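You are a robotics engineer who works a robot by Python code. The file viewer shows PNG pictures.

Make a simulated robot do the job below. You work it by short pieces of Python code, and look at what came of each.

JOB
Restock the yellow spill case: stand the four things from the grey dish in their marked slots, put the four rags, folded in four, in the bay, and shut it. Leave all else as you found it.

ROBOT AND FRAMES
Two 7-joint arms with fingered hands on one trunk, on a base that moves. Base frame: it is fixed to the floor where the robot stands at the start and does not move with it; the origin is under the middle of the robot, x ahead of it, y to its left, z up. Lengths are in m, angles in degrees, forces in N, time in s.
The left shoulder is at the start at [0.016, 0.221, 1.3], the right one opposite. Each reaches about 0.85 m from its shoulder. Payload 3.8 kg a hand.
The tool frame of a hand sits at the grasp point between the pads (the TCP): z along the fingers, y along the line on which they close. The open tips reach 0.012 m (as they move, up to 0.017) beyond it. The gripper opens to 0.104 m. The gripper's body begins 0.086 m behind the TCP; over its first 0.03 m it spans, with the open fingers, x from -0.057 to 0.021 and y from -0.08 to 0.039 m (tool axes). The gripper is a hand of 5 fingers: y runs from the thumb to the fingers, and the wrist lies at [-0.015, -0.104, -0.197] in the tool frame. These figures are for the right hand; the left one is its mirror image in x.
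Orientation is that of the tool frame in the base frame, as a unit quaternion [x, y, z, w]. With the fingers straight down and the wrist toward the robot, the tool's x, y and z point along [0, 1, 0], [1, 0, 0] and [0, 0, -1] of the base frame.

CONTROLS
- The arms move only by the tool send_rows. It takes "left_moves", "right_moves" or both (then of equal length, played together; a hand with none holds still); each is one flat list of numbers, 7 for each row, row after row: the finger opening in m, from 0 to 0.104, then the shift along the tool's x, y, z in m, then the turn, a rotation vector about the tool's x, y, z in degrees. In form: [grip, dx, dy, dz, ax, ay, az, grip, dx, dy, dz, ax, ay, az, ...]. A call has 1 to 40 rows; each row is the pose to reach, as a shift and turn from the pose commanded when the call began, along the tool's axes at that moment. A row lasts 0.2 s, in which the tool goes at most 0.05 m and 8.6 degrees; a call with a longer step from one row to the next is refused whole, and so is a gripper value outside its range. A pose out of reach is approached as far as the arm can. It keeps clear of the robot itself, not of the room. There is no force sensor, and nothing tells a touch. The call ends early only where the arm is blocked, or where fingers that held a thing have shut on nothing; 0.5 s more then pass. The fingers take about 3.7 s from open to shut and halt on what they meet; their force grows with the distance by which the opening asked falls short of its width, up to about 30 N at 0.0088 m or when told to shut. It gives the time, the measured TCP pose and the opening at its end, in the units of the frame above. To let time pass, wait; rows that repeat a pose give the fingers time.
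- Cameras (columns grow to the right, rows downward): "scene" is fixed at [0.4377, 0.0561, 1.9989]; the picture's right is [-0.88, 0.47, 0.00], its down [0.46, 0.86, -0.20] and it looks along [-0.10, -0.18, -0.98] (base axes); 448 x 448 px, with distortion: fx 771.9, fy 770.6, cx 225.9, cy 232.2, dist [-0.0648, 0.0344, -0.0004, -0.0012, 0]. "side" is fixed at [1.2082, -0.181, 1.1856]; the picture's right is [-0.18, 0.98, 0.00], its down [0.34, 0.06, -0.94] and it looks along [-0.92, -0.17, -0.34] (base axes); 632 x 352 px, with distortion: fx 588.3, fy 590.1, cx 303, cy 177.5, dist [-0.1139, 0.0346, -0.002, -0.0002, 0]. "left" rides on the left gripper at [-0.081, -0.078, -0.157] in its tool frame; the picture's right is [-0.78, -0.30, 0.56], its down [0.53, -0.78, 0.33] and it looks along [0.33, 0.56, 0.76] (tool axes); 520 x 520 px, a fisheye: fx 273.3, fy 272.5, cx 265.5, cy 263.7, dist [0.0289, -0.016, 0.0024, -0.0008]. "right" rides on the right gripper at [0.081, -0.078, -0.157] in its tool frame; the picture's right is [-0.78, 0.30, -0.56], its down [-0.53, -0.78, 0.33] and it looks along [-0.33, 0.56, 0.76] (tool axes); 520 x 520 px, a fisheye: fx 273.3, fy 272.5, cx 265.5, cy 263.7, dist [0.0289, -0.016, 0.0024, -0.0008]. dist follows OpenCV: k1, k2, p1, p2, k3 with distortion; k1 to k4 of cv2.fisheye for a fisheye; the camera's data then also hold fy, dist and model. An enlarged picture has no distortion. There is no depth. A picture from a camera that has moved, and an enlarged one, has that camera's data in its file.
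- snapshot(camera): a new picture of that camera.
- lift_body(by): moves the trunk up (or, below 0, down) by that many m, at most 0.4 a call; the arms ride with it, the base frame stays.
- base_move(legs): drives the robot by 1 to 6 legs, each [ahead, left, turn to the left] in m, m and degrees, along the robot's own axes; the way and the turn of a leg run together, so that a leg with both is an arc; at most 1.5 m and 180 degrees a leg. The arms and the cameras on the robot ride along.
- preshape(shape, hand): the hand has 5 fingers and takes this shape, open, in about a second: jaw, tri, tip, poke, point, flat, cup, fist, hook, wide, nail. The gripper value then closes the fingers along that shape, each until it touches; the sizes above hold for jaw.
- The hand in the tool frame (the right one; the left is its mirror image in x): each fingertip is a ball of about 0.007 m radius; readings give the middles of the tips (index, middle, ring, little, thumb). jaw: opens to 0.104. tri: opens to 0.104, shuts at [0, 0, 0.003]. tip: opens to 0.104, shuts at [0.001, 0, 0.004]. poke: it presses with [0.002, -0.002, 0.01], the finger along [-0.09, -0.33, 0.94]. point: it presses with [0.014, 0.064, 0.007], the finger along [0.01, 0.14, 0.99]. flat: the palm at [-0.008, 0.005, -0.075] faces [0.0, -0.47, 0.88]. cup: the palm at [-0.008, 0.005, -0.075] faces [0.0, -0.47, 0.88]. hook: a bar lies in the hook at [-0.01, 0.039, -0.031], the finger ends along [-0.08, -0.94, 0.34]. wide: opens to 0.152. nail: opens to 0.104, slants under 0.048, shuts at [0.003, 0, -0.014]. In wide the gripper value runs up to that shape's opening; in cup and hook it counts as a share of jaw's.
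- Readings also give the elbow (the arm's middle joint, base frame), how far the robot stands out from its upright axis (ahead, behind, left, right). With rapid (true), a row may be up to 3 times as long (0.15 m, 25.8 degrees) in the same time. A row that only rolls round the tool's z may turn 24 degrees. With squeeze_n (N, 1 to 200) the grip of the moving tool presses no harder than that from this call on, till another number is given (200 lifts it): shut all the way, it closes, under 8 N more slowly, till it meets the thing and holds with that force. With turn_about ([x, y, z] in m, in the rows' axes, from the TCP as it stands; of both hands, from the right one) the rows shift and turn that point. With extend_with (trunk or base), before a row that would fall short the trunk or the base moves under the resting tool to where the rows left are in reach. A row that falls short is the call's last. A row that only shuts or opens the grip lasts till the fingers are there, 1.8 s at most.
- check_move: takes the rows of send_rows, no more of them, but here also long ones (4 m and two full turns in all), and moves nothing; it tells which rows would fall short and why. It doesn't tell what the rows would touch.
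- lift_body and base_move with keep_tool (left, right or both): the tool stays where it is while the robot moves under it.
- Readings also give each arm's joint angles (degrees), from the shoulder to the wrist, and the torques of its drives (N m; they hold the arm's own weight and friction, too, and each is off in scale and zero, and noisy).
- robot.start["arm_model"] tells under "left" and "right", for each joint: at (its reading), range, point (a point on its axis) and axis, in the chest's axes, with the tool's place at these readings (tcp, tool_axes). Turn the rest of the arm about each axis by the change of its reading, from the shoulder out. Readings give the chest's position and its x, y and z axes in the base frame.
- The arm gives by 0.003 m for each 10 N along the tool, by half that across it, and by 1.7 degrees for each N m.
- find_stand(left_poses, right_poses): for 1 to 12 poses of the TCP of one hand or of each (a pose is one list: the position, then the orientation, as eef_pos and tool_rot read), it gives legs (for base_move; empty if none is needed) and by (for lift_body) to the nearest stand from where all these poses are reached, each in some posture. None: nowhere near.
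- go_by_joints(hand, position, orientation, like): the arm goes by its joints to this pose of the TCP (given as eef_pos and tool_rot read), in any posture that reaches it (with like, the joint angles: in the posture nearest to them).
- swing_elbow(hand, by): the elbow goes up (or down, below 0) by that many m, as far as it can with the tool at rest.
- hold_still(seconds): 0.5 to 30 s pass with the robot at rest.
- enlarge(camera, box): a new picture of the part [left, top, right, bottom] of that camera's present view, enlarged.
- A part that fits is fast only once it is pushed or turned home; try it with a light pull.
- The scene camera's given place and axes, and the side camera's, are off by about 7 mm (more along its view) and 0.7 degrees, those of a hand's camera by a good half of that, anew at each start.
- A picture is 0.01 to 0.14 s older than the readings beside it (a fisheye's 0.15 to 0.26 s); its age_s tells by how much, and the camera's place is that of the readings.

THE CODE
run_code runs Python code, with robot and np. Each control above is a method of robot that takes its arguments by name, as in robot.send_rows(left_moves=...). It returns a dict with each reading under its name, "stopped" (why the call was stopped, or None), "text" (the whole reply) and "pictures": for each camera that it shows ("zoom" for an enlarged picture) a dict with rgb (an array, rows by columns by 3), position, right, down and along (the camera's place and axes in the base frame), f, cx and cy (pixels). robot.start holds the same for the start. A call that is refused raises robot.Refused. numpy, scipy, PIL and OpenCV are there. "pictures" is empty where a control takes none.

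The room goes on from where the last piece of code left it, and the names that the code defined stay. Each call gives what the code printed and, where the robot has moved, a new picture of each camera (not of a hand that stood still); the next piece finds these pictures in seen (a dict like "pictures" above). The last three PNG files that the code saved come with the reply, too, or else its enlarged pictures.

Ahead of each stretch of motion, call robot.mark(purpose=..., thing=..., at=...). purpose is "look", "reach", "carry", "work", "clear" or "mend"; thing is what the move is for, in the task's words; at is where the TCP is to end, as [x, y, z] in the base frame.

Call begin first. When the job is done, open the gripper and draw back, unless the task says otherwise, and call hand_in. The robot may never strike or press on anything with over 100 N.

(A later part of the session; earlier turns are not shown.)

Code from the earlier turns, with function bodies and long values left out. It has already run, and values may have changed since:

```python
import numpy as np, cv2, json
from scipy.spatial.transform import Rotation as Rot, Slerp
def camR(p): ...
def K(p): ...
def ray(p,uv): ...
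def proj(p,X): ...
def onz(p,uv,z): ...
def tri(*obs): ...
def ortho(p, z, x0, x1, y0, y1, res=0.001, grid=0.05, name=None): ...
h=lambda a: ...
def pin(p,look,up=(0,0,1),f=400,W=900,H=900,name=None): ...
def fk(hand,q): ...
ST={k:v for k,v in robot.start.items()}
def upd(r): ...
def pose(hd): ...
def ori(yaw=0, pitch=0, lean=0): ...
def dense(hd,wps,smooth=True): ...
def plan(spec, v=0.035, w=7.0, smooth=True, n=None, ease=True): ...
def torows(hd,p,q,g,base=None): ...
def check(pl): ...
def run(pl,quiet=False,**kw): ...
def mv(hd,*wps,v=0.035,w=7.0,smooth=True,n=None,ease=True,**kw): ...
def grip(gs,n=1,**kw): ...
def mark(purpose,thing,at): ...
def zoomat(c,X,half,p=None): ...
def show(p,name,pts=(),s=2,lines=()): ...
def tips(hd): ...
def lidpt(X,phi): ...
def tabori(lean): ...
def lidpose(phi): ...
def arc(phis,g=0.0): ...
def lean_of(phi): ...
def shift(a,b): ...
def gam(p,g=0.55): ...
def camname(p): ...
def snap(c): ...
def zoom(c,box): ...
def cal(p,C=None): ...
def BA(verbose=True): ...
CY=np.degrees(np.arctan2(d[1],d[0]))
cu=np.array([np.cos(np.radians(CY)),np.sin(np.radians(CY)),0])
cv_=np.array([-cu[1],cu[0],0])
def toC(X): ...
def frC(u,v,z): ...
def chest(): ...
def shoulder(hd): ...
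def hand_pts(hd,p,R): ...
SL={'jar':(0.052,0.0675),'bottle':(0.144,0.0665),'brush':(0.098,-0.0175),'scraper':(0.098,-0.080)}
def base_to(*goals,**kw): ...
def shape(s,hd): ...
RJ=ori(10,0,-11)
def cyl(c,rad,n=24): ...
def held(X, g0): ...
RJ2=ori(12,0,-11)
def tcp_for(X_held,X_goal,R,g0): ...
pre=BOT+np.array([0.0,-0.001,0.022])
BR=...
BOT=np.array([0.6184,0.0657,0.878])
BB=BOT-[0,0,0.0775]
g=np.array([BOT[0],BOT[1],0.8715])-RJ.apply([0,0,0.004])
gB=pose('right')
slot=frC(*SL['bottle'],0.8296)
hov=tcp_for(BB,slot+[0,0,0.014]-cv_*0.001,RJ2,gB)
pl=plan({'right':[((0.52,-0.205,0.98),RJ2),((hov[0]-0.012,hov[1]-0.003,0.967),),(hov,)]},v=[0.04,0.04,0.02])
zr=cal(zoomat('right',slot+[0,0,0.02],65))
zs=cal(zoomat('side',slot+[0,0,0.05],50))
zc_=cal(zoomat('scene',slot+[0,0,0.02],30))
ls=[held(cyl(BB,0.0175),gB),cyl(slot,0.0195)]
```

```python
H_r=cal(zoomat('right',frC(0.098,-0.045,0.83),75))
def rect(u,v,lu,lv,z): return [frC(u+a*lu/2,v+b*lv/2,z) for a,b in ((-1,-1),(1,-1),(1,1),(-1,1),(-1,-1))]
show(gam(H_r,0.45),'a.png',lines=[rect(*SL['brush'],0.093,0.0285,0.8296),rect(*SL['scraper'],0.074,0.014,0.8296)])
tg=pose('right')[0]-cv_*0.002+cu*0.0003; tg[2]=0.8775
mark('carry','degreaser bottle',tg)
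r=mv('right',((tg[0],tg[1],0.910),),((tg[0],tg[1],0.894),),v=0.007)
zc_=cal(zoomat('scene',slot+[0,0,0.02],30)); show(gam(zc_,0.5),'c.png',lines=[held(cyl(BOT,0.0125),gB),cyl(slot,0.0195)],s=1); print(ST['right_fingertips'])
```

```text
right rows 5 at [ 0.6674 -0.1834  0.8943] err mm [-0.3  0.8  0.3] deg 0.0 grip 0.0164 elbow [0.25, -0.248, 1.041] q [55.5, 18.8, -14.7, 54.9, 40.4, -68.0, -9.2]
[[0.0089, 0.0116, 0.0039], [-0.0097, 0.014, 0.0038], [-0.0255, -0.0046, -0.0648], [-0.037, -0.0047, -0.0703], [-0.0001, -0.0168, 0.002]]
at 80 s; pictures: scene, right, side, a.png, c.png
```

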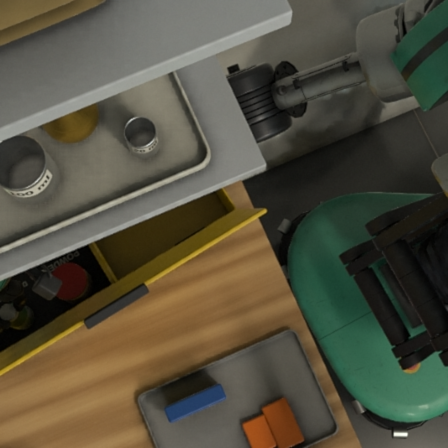

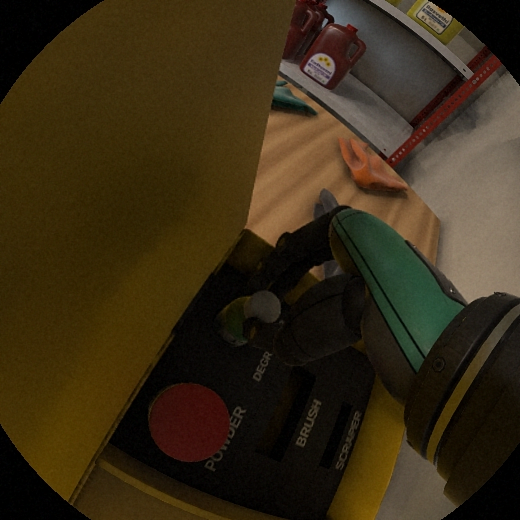

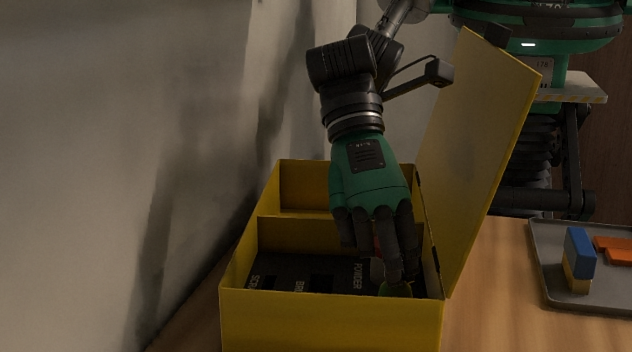

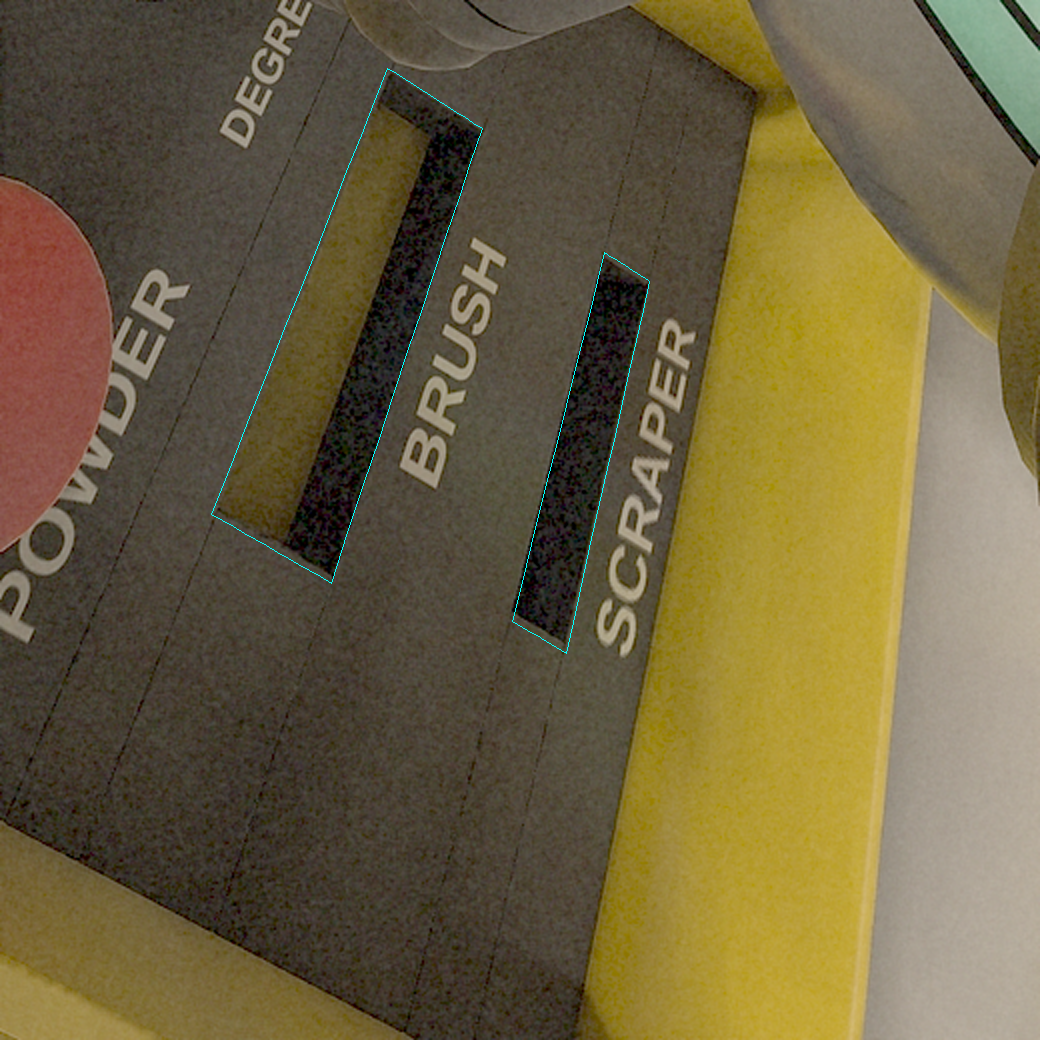

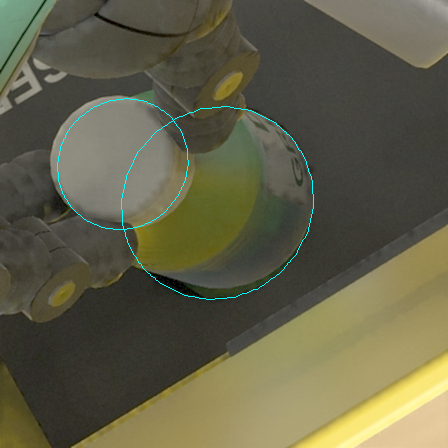

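```python
r=mv('right',(tg,),v=0.007); print(ST['right_fingertips'])
mark('clear','degreaser bottle',(0.34,-0.21,0.93))
r=grip({'right':0.036},n=2)
r=mv('right',(tg+[0,-0.003,0.033],),((0.61,-0.2,0.925),),((0.345,-0.21,0.93),),v=[0.018,0.035,0.045])
zs=cal(zoomat('side',slot+[0,0,0.05],50)); zc_=cal(zoom('scene',[0,250,110,350]))
show(gam(zs,0.5),'b.png',lines=[cyl(slot+[0,0,0.0505],0.0125)],s=1); show(gam(zc_,0.5),'c.png',s=1)
```

```text
right rows 4 at [ 0.668  -0.1842  0.8793] err mm [ 0.3 -0.   1.8] deg 0.1 grip 0.0166 elbow [0.2491, -0.2459, 1.039] q [55.0, 18.3, -14.7, 52.8, 40.6, -65.8, -10.6]
[[0.0089, 0.0116, 0.0039], [-0.0097, 0.014, 0.0038], [-0.0255, -0.0046, -0.0648], [-0.037, -0.0047, -0.0703], [-0.0001, -0.0168, 0.002]]
{'right': 0.0359}
right rows 11 at [ 0.3454 -0.2093  0.9303] err mm [0.4 0.7 0.3] deg 0.4 grip 0.0362 elbow [-0.0269, -0.319, 0.9531] q [-11.4, 30.2, 22.2, 138.8, 51.3, -87.2, 5.9]
at 86 s; pictures: scene, right, side, b.png, c.png
```

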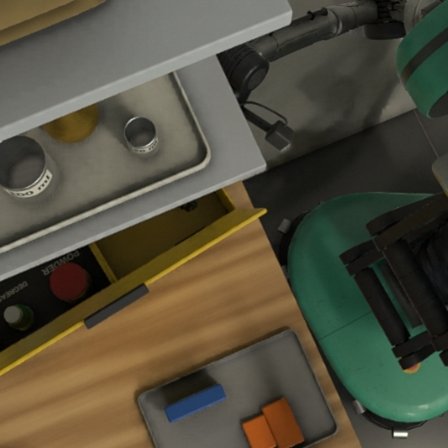

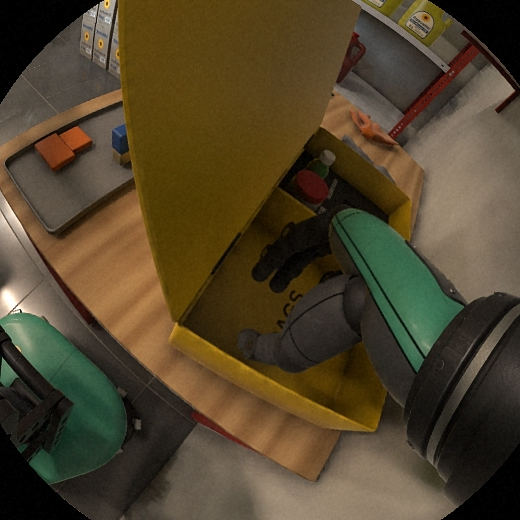

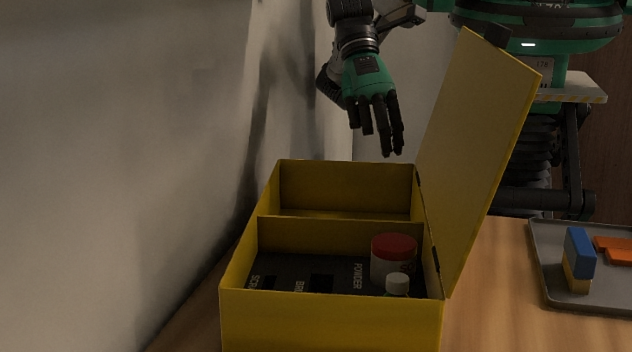

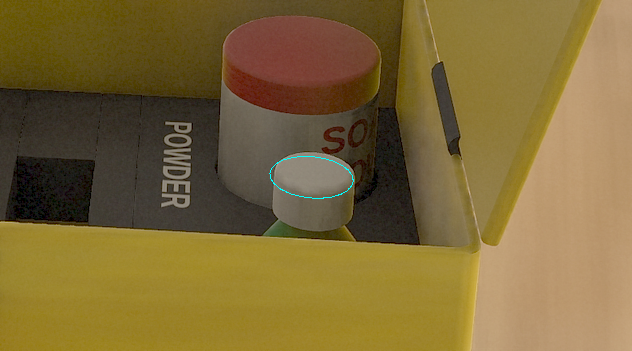

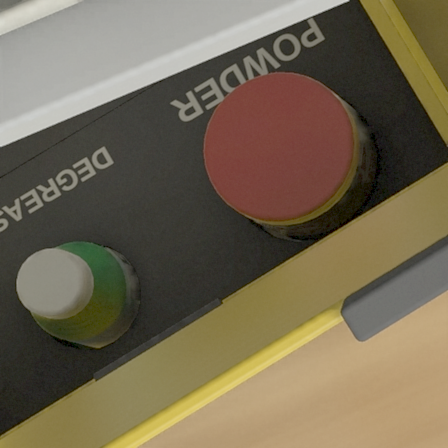

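```python
BRC=BR[:4].mean(0); d=BR[3]-BR[0]+BR[2]-BR[1]; BY=np.degrees(np.arctan2(d[1],d[0])); print(BRC,BY)
mark('reach','brush',BRC+[0,0,-0.008])
base_to((-0.146,0.07,0),(-0.146,0.23,0))
shape('tip','right')
RB=ori(BY,0,0)
pre=BRC+[0,0,0.025]
r=mv('right',((0.33,0.02,0.925),RB),(pre+[-0.02,-0.002,0.012],),(pre,),v=[0.04,0.04,0.02])
def brush_box(C,yaw,l=0.087,w=0.024,dz=0):
    R=Rot.from_euler('z',yaw,degrees=True); return [C+R.apply([a*l/2,b*w/2,dz]) for a,b in ((-1,-1),(1,-1),(1,1),(-1,1),(-1,-1))]
zr=cal(zoomat('right',BRC,100)); show(gam(zr),'a.png',pts=tips('right')[[0,4]],lines=[brush_box(BRC,BY),brush_box(BRC,BY,0.083,0.021,-0.055)]); print(ST['right_fingertips'])
zs=cal(zoomat('side',BRC,45)); show(gam(zs),'b.png',pts=tips('right')[[0,4]],lines=[brush_box(BRC,BY),brush_box(BRC,BY,0.083,0.021,-0.055)])
```

```text
[0.4932 0.0512 0.8585] -4.749670518237148
base [-0.1457, 0.2297, -0.2] R [0.2167, -0.039, 0.9293] L [0.2522, 0.5121, 0.9012]
right tip 0.1022 [[0.0001, 0.0567, 0.0027], [-0.0089, -0.0059, -0.0435], [-0.0253, -0.0072, -0.0552], [-0.0356, -0.0083, -0.0616], [0.0007, -0.0595, 0.002]]
right rows 10 at [0.4928 0.0508 0.8844] err mm [-0.4 -0.4  0.9] deg 0.3 grip 0.1021 elbow [0.0869, -0.0562, 0.991] q [43.6, 15.6, -23.6, 80.2, 12.9, -76.6, 24.4]
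[[0.0001, 0.0567, 0.0027], [-0.0095, -0.0042, -0.0469], [-0.0253, -0.0072, -0.0552], [-0.0356, -0.0083, -0.0616], [0.0007, -0.0595, 0.002]]
at 92 s; pictures: scene, right, left, side, a.png, b.png
```

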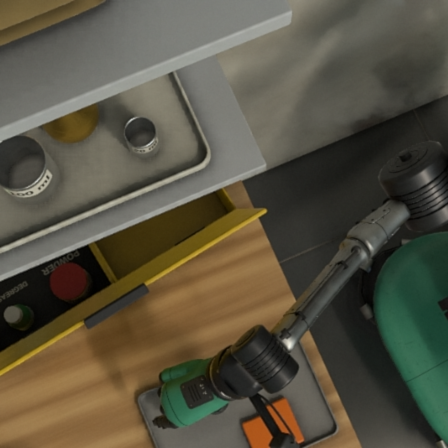

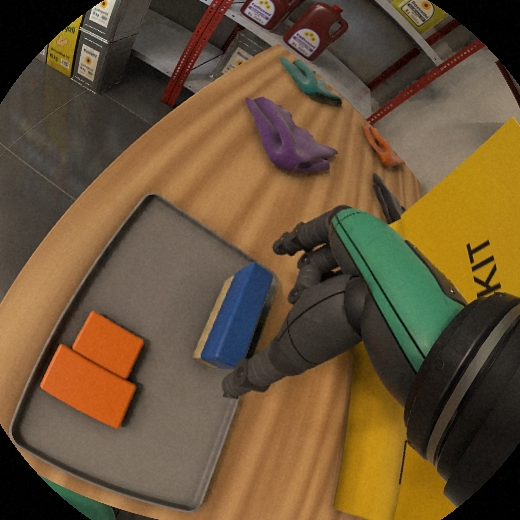

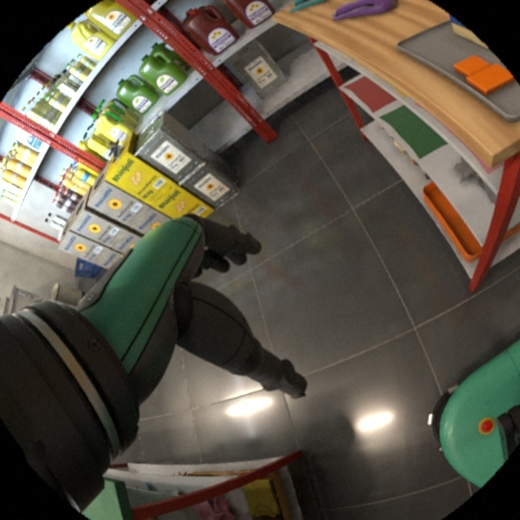

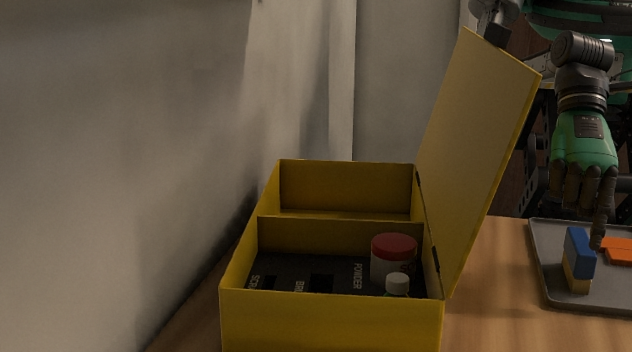

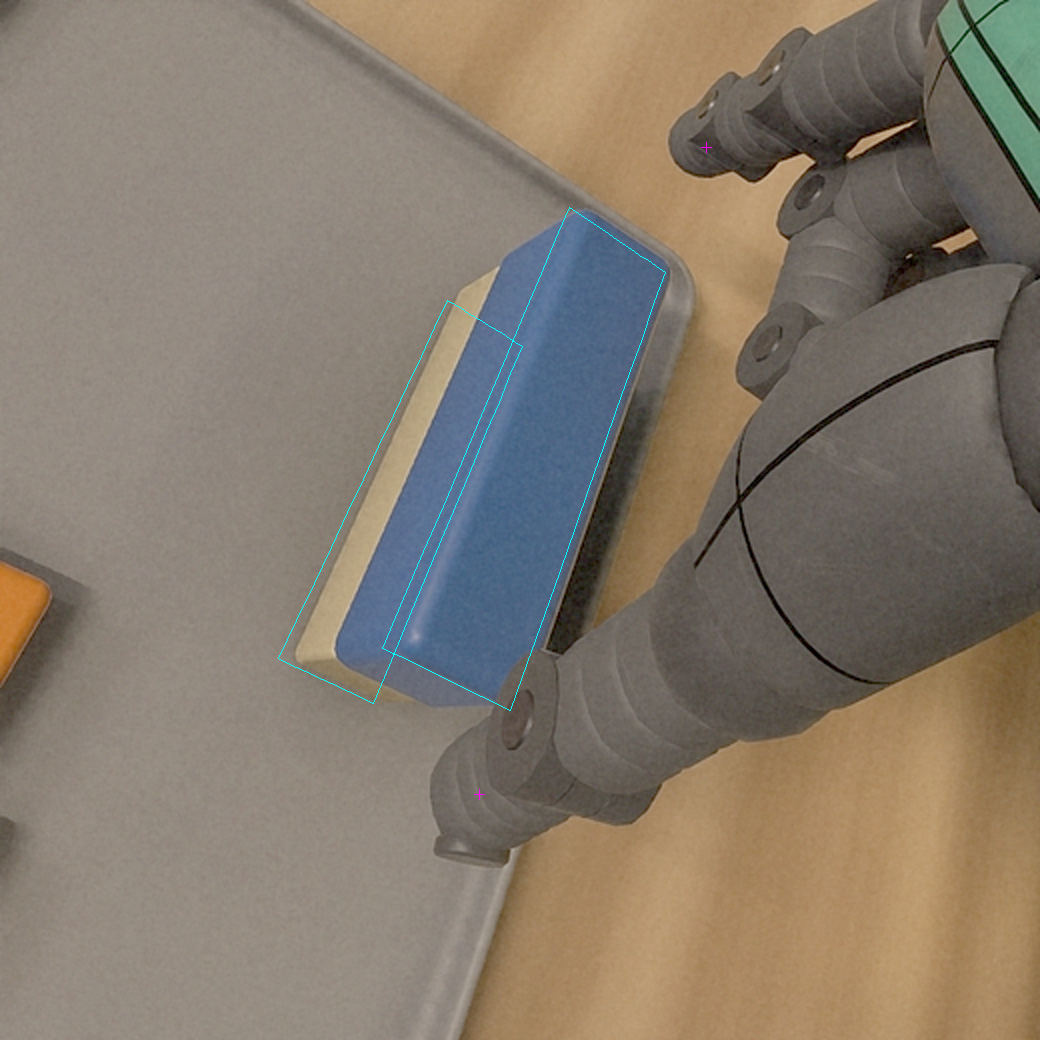

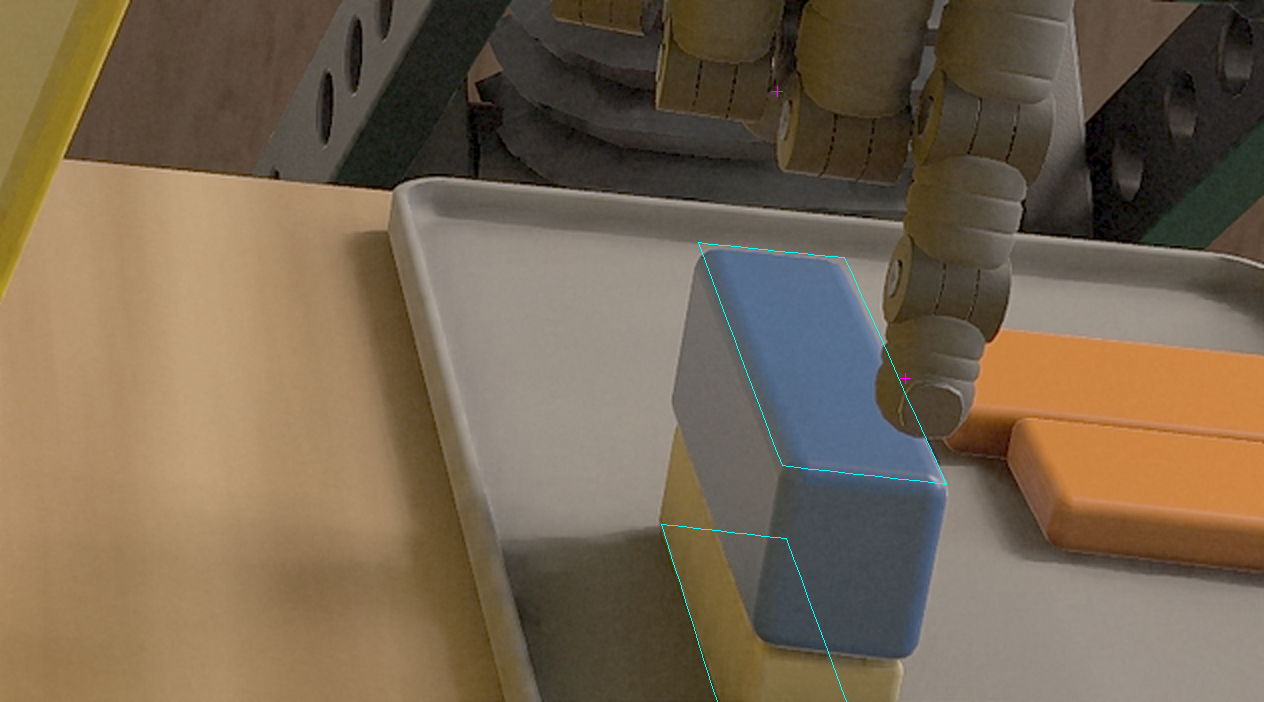

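```python
I_r=cal(zoomat('right',(0.413,0.138,0.81),70))
BRC=BRC+[0.0005,-0.002,0]
g=BRC+[0.001,0,-0.009]
mark('reach','brush',g)
r=mv('right',(g,RB),v=0.015)
r=grip({'right':0.0},squeeze_n=12); print(ST['right_fingertips'])
gBr=pose('right')
mark('carry','brush',frC(*SL['brush'],0.85))
RB2=ori(CY,0,0)
r=mv('right',(gBr[0]+[-0.003,0,0.04],),((0.40,0.03,0.955),),((0.225,-0.055,0.955),RB2),v=[0.025,0.04,0.04])
print(ST['right_fingertips'])
zr=cal(zoomat('right',pose('right')[0]+[0,0,-0.02],100))
BRT,BRB=brush_box(BRC,BY,0.089,0.024),brush_box(BRC,BY,0.085,0.021,-0.055)
show(gam(zr),'a.png',pts=tips('right')[[0,4]],lines=[held(BRT,gBr),held(BRB,gBr)]); show(gam(I_r),'b.png')
```

```text
right rows 4 at [0.495  0.0496 0.8495] err mm [0.3 0.4 0. ] deg 0.3 grip 0.1021 elbow [0.08, -0.0528, 0.984] q [41.9, 15.0, -24.1, 76.6, 11.5, -71.6, 25.1]
{'right': 0.0937}
[[0.0005, 0.0519, 0.0045], [-0.0092, -0.0027, -0.0524], [-0.0255, -0.0072, -0.0598], [-0.0355, -0.0078, -0.0664], [-0.0004, -0.0531, 0.003]]
right rows 11 at [ 0.2251 -0.0551  0.9551] err mm [ 0.1 -0.1  0.1] deg 0.2 grip 0.095 elbow [-0.1319, -0.1571, 0.958] q [-6.3, 33.6, 17.7, 143.3, 37.8, -94.1, 13.7]
[[0.0005, 0.0519, 0.0045], [-0.0092, -0.0022, -0.0597], [-0.0262, -0.0034, -0.0664], [-0.0374, -0.0056, -0.0708], [-0.0003, -0.054, 0.0026]]
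at 97 s; pictures: scene, right, side, a.png, b.png
```

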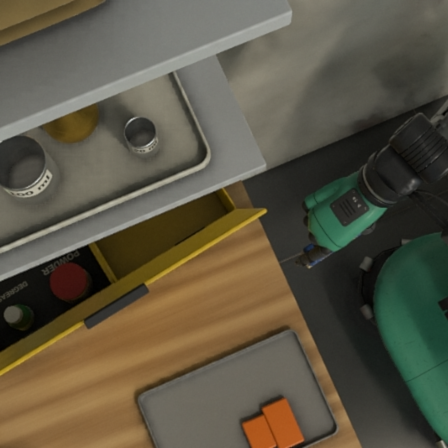

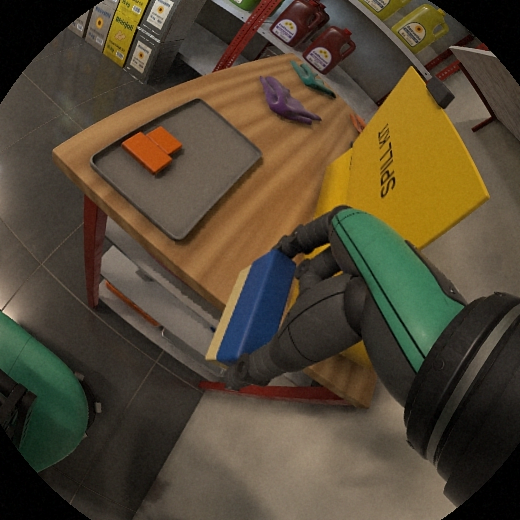

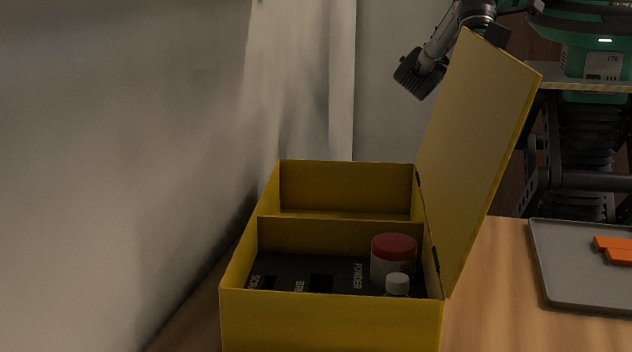

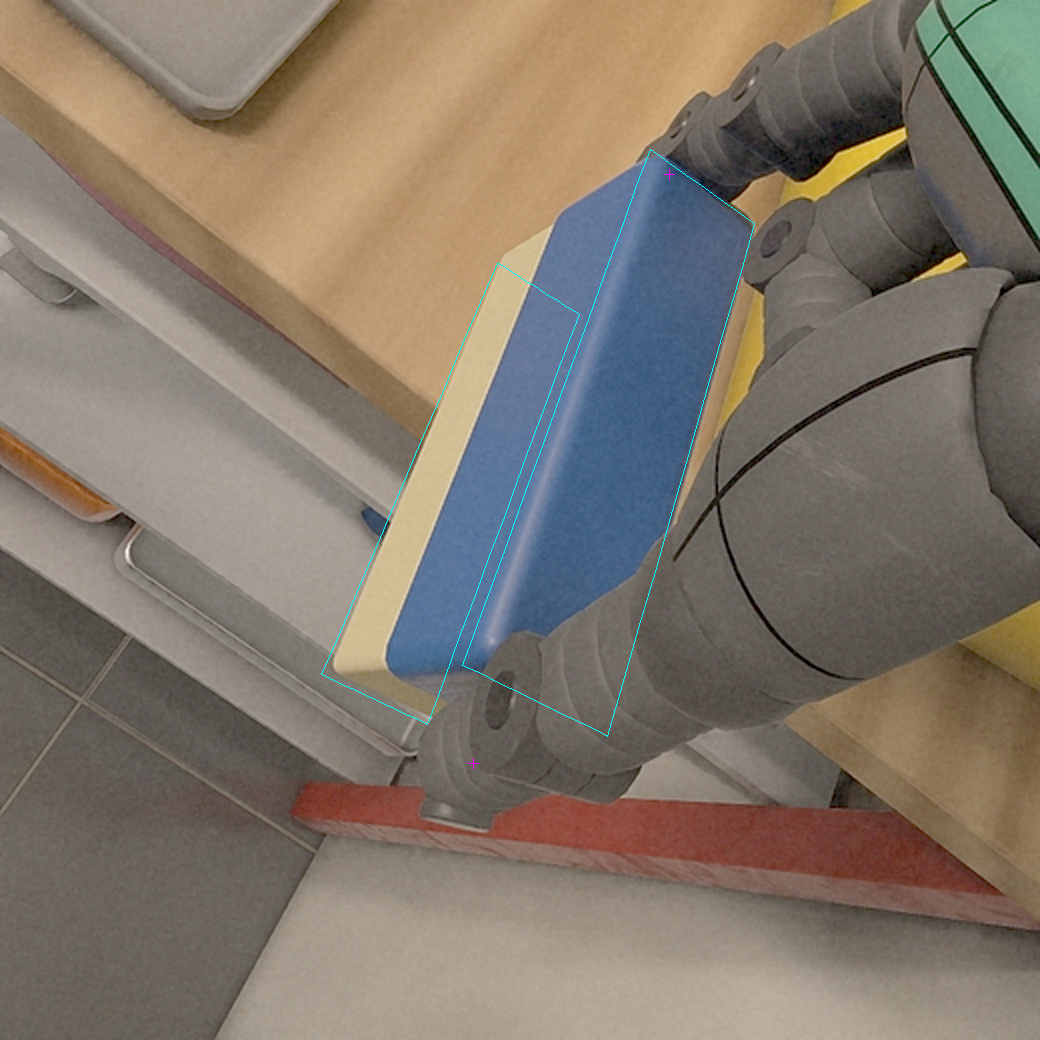

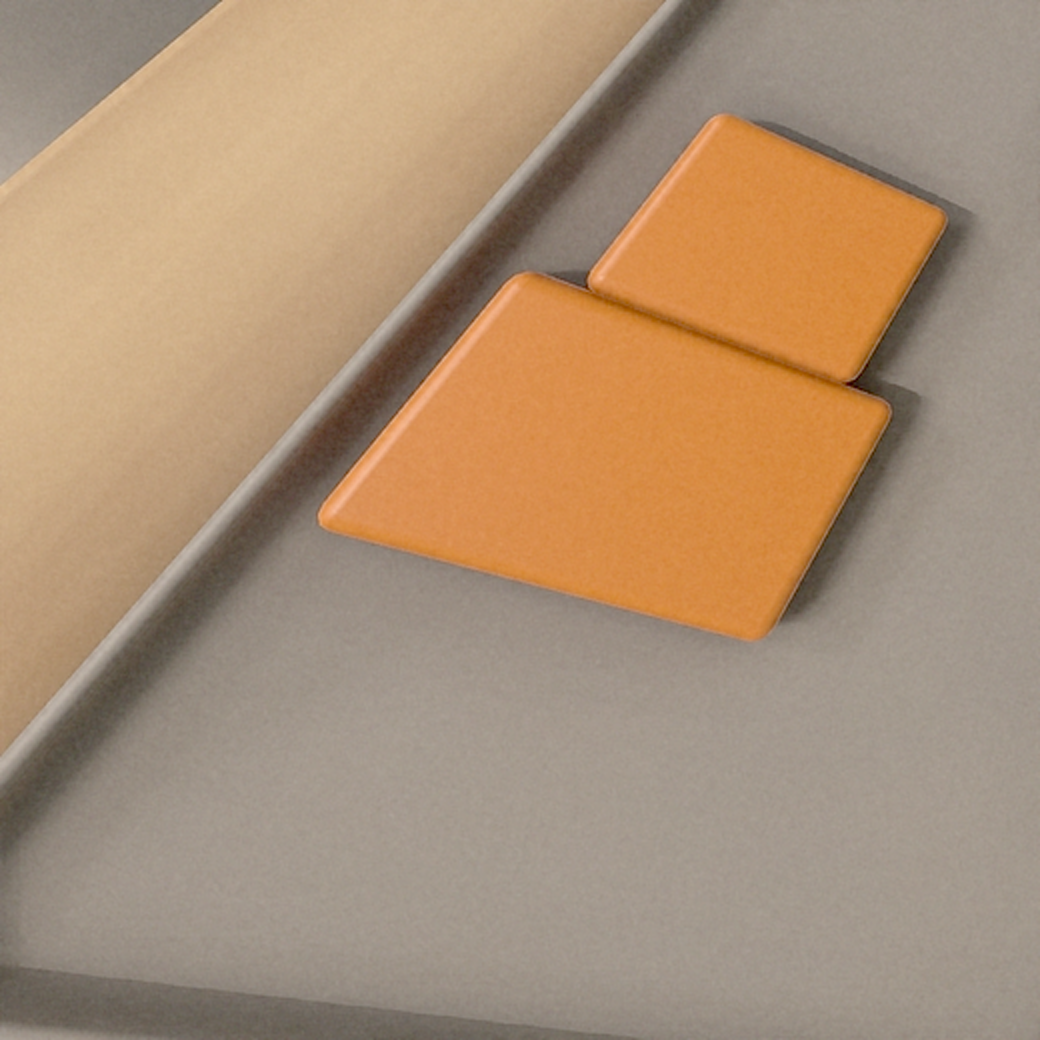

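```python
print(ST['stands out'])
by=max(0.06,ST['stands out'][3]-0.383+0.016); print(by)
mark('carry','brush',frC(*SL['brush'],0.85))
base_to((-0.148,by,0),(-0.04,by-0.008,0))
slot=frC(*SL['brush'],0.8296)
RB2=ori(CY-0.7,0,0)
hov=tcp_for(BRC-[0,0,0.055],slot+[0,0,0.012]+cv_*0.0007,RB2,gBr)
pl=plan({'right':[((0.45,-0.26,0.957),RB2),((hov[0]-0.012,hov[1]-0.001,0.945),),(hov,)]},v=[0.04,0.04,0.02]); check(pl)
r=run(pl)
zr=cal(zoomat('right',slot+[0,0,0.02],90)); zs=cal(zoomat('side',slot+[0,0,0.04],50))
ls=[held(BRB,gBr),rect(*SL['brush'],0.092,0.0282,0.8296)]
show(gam(zr,0.5),'a.png',lines=ls); show(gam(zs,0.5),'b.png',lines=ls+[held(BRT,gBr)])
```

```text
[0.48, 0.37, 0.58, 0.46]
0.09300000000000001
base [-0.0437, 0.087, 0.0] R [0.3323, -0.1997, 0.9542] L [0.359, 0.3694, 0.9]
every row is in reach
right fingertips at the last pose, as now bent (base frame): [[0.68, -0.265, 0.885], [0.627, -0.277, 0.948], [0.626, -0.294, 0.955], [0.626, -0.305, 0.959], [0.575, -0.271, 0.886]]
right rows 13 at [ 0.6287 -0.2683  0.8883] err mm [-0.7 -0.6  0.3] deg 0.2 grip 0.095 elbow [0.201, -0.2611, 1.0322] q [50.3, 27.1, -12.9, 61.3, 33.1, -67.1, -6.4]
at 103 s; pictures: scene, right, left, side, a.png, b.png
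```

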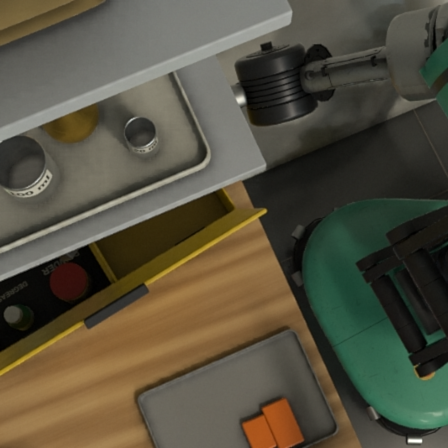

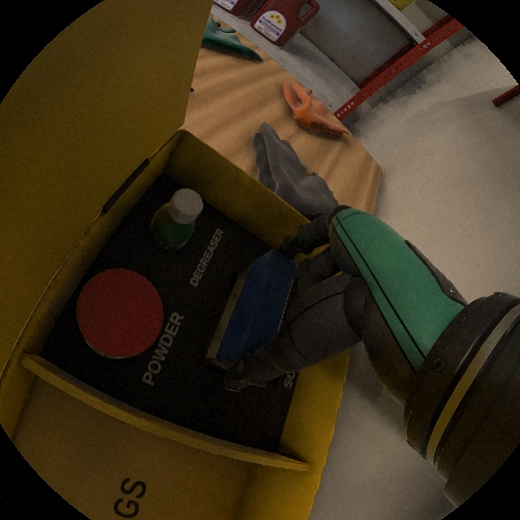

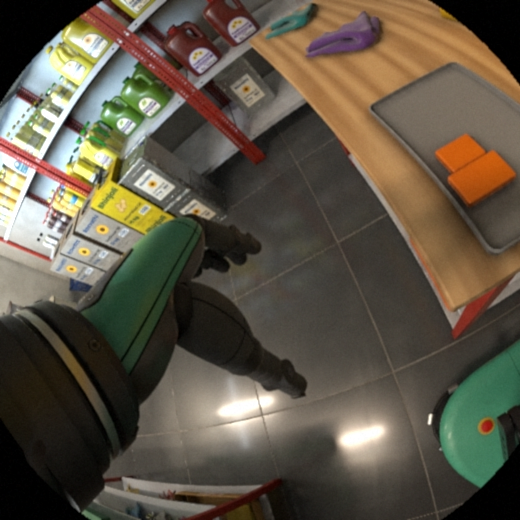

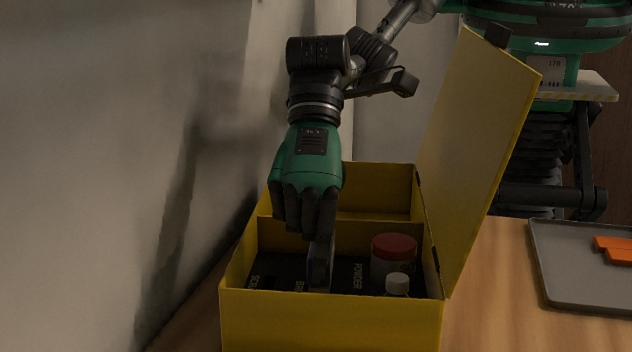

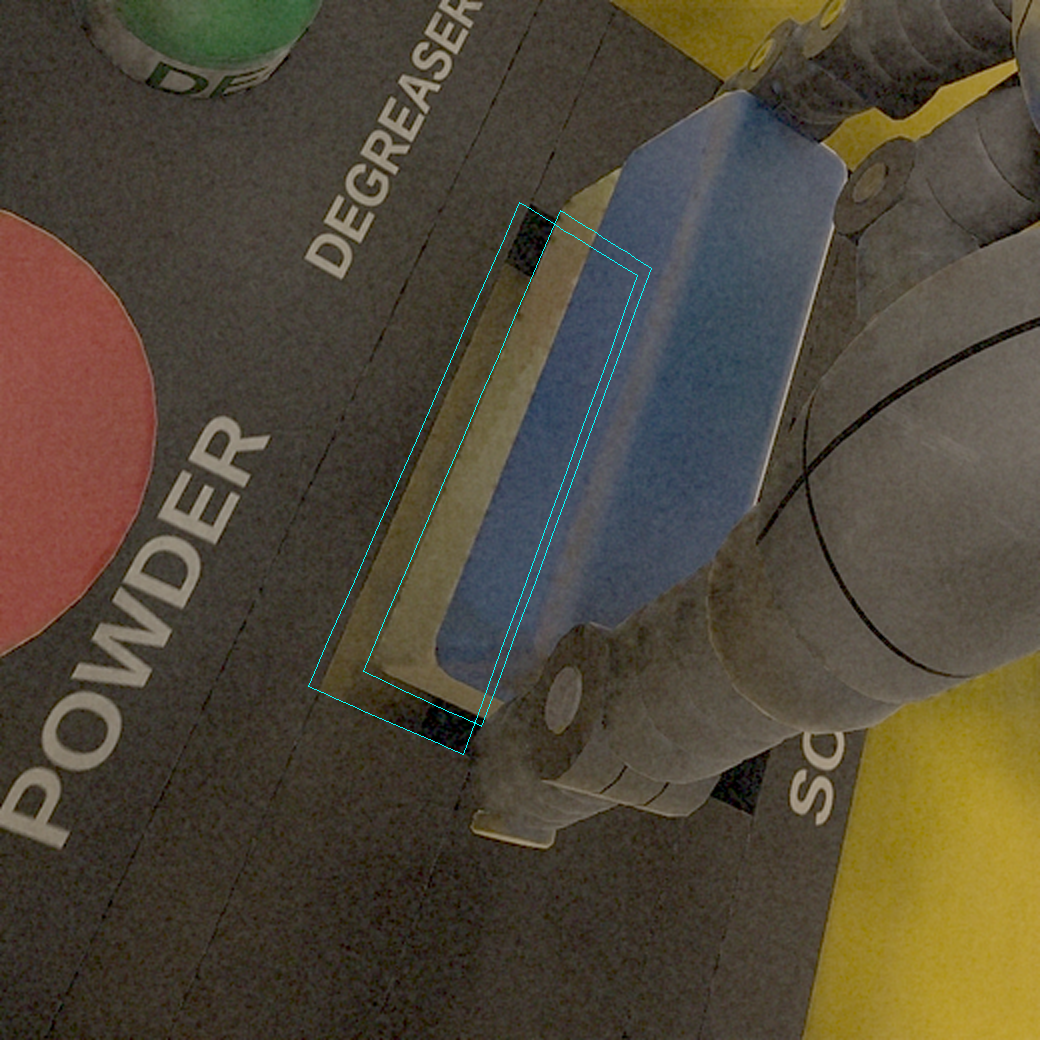

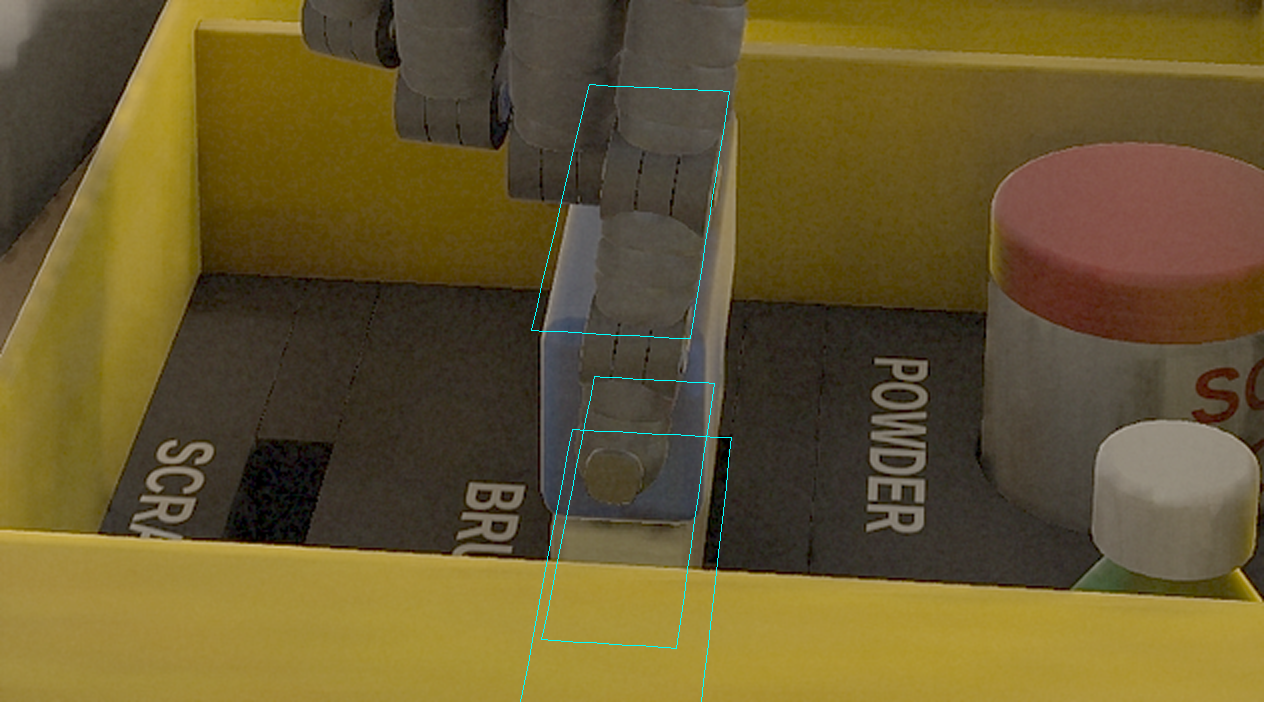

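```python
tg=pose('right')[0]-cv_*0.001-cu*0.0003; tg[2]=0.8505
mark('carry','brush',tg)
r=mv('right',((tg[0],tg[1],0.881),),((tg[0],tg[1],0.868),),v=0.007)
zs=cal(zoomat('side',slot+[0,0,0.04],50)); show(gam(zs,0.5),'b.png',lines=[held(BRT,gBr)],s=1); print(ST['right_fingertips'])
zr=cal(zoomat('right',slot+[0,0,0.02],90)); show(gam(zr,0.5),'a.png',lines=[held(BRT,gBr)],s=1)
```

```text
right rows 4 at [ 0.6283 -0.2691  0.8687] err mm [-0.2  0.2  0.7] deg 0.0 grip 0.0954 elbow [0.1988, -0.258, 1.027] q [49.3, 26.6, -13.0, 59.5, 33.1, -64.4, -7.3]
[[0.0014, 0.0516, 0.0046], [-0.0092, -0.0022, -0.0597], [-0.0262, -0.0034, -0.0664], [-0.0374, -0.0056, -0.0708], [-0.0003, -0.054, 0.0026]]
at 104 s; pictures: scene, right, side, b.png, a.png
```

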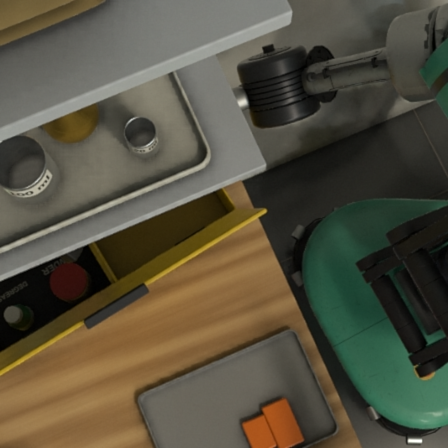

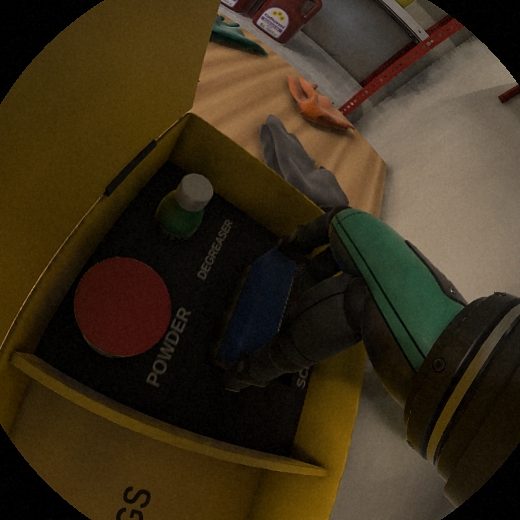

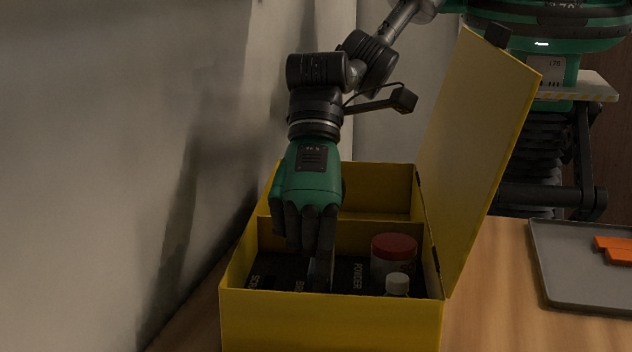

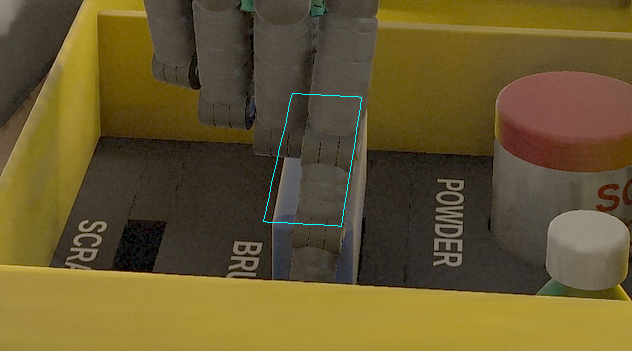

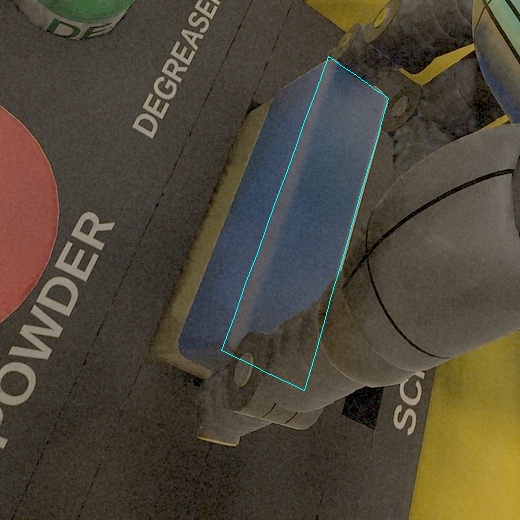

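```python
r=mv('right',(tg-cv_*0.0005,),v=0.006); print(ST['right_fingertips'])
mark('clear','brush',(0.33,-0.21,0.93))
r=grip({'right':0.104},n=2)
r=mv('right',(tg+[0,0,0.055],),((0.56,-0.26,0.922),),((0.325,-0.205,0.93),),v=[0.02,0.035,0.045])
zs=cal(zoomat('side',slot+[0,0,0.03],50)); show(gam(zs,0.5),'b.png',lines=[rect(*SL['brush'],0.089,0.024,0.8585)],s=1)
SC={k:onz(I_r,h(v),0.812) for k,v in dict(wnl=(316,524),wnr=(765,643),wfr=(894,402),wfl=(517,268),nnl=(586,287),nnr=(850,386),nfr=(951,213),nfl=(718,110)).items()}
print(SC); n=np.linalg.norm
print('wide',n(SC['wnl']-SC['wnr']),n(SC['wfl']-SC['wfr']),n(SC['wnl']-SC['wfl']),'narrow',n(SC['nfl']-SC['nfr']),n(SC['nfl']-SC['nnl']))
d=(SC['nfl']+SC['nfr'])/2-(SC['wnl']+SC['wnr'])/2; print(n(d),np.degrees(np.arctan2(d[1],d[0])),np.degrees(np.arctan2(-(SC['wnl']-SC['wnr'])[0],(SC['wnl']-SC['wnr'])[1])))
J_l=cal(zoomat('left',(0.413,0.138,0.81),50)); J_c=cal(zoom('scene',[225,380,325,448])); show(gam(J_l),'a.png',pts=list(SC.values())); show(gam(J_c),'c.png',pts=list(SC.values()))
```

```text
right rows 5 at [ 0.6284 -0.2695  0.8509] err mm [-0.1  0.3  0.4] deg 0.0 grip 0.0955 elbow [0.1979, -0.2561, 1.0241] q [48.6, 26.0, -13.0, 57.4, 33.1, -62.0, -8.2]
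[[0.0014, 0.0516, 0.0046], [-0.0092, -0.0022, -0.0597], [-0.0262, -0.0034, -0.0664], [-0.0374, -0.0056, -0.0708], [-0.0003, -0.054, 0.0026]]
{'right': 0.0988}
right rows 12 at [ 0.3245 -0.2054  0.93  ] err mm [-0.5 -0.4  0. ] deg 0.5 grip 0.104 elbow [-0.056, -0.305, 0.964] q [-13.7, 34.1, 18.9, 143.4, 36.3, -87.1, 13.9]
{'wnl': array([0.3789, 0.1718, 0.812 ]), 'wnr': array([0.3739, 0.1041, 0.812 ]), 'wfr': array([0.4138, 0.1018, 0.812 ]), 'wfl': array([0.4182, 0.1701, 0.812 ]), 'nnl': array([0.4183, 0.1595, 0.812 ]), 'nnr': array([0.4144, 0.1108, 0.812 ]), 'nfr': array([0.4503, 0.1082, 0.812 ]), 'nfl': array([0.4537, 0.1577, 0.812 ])}
wide 0.06794653662166143 0.06844556235543368 0.039252351443309914 narrow 0.049587955017825765 0.035439901801930095
0.07572594586258888 -3.799630552069231 -4.260858106665006
at 110 s; pictures: scene, right, side, b.png, a.png, c.png
```

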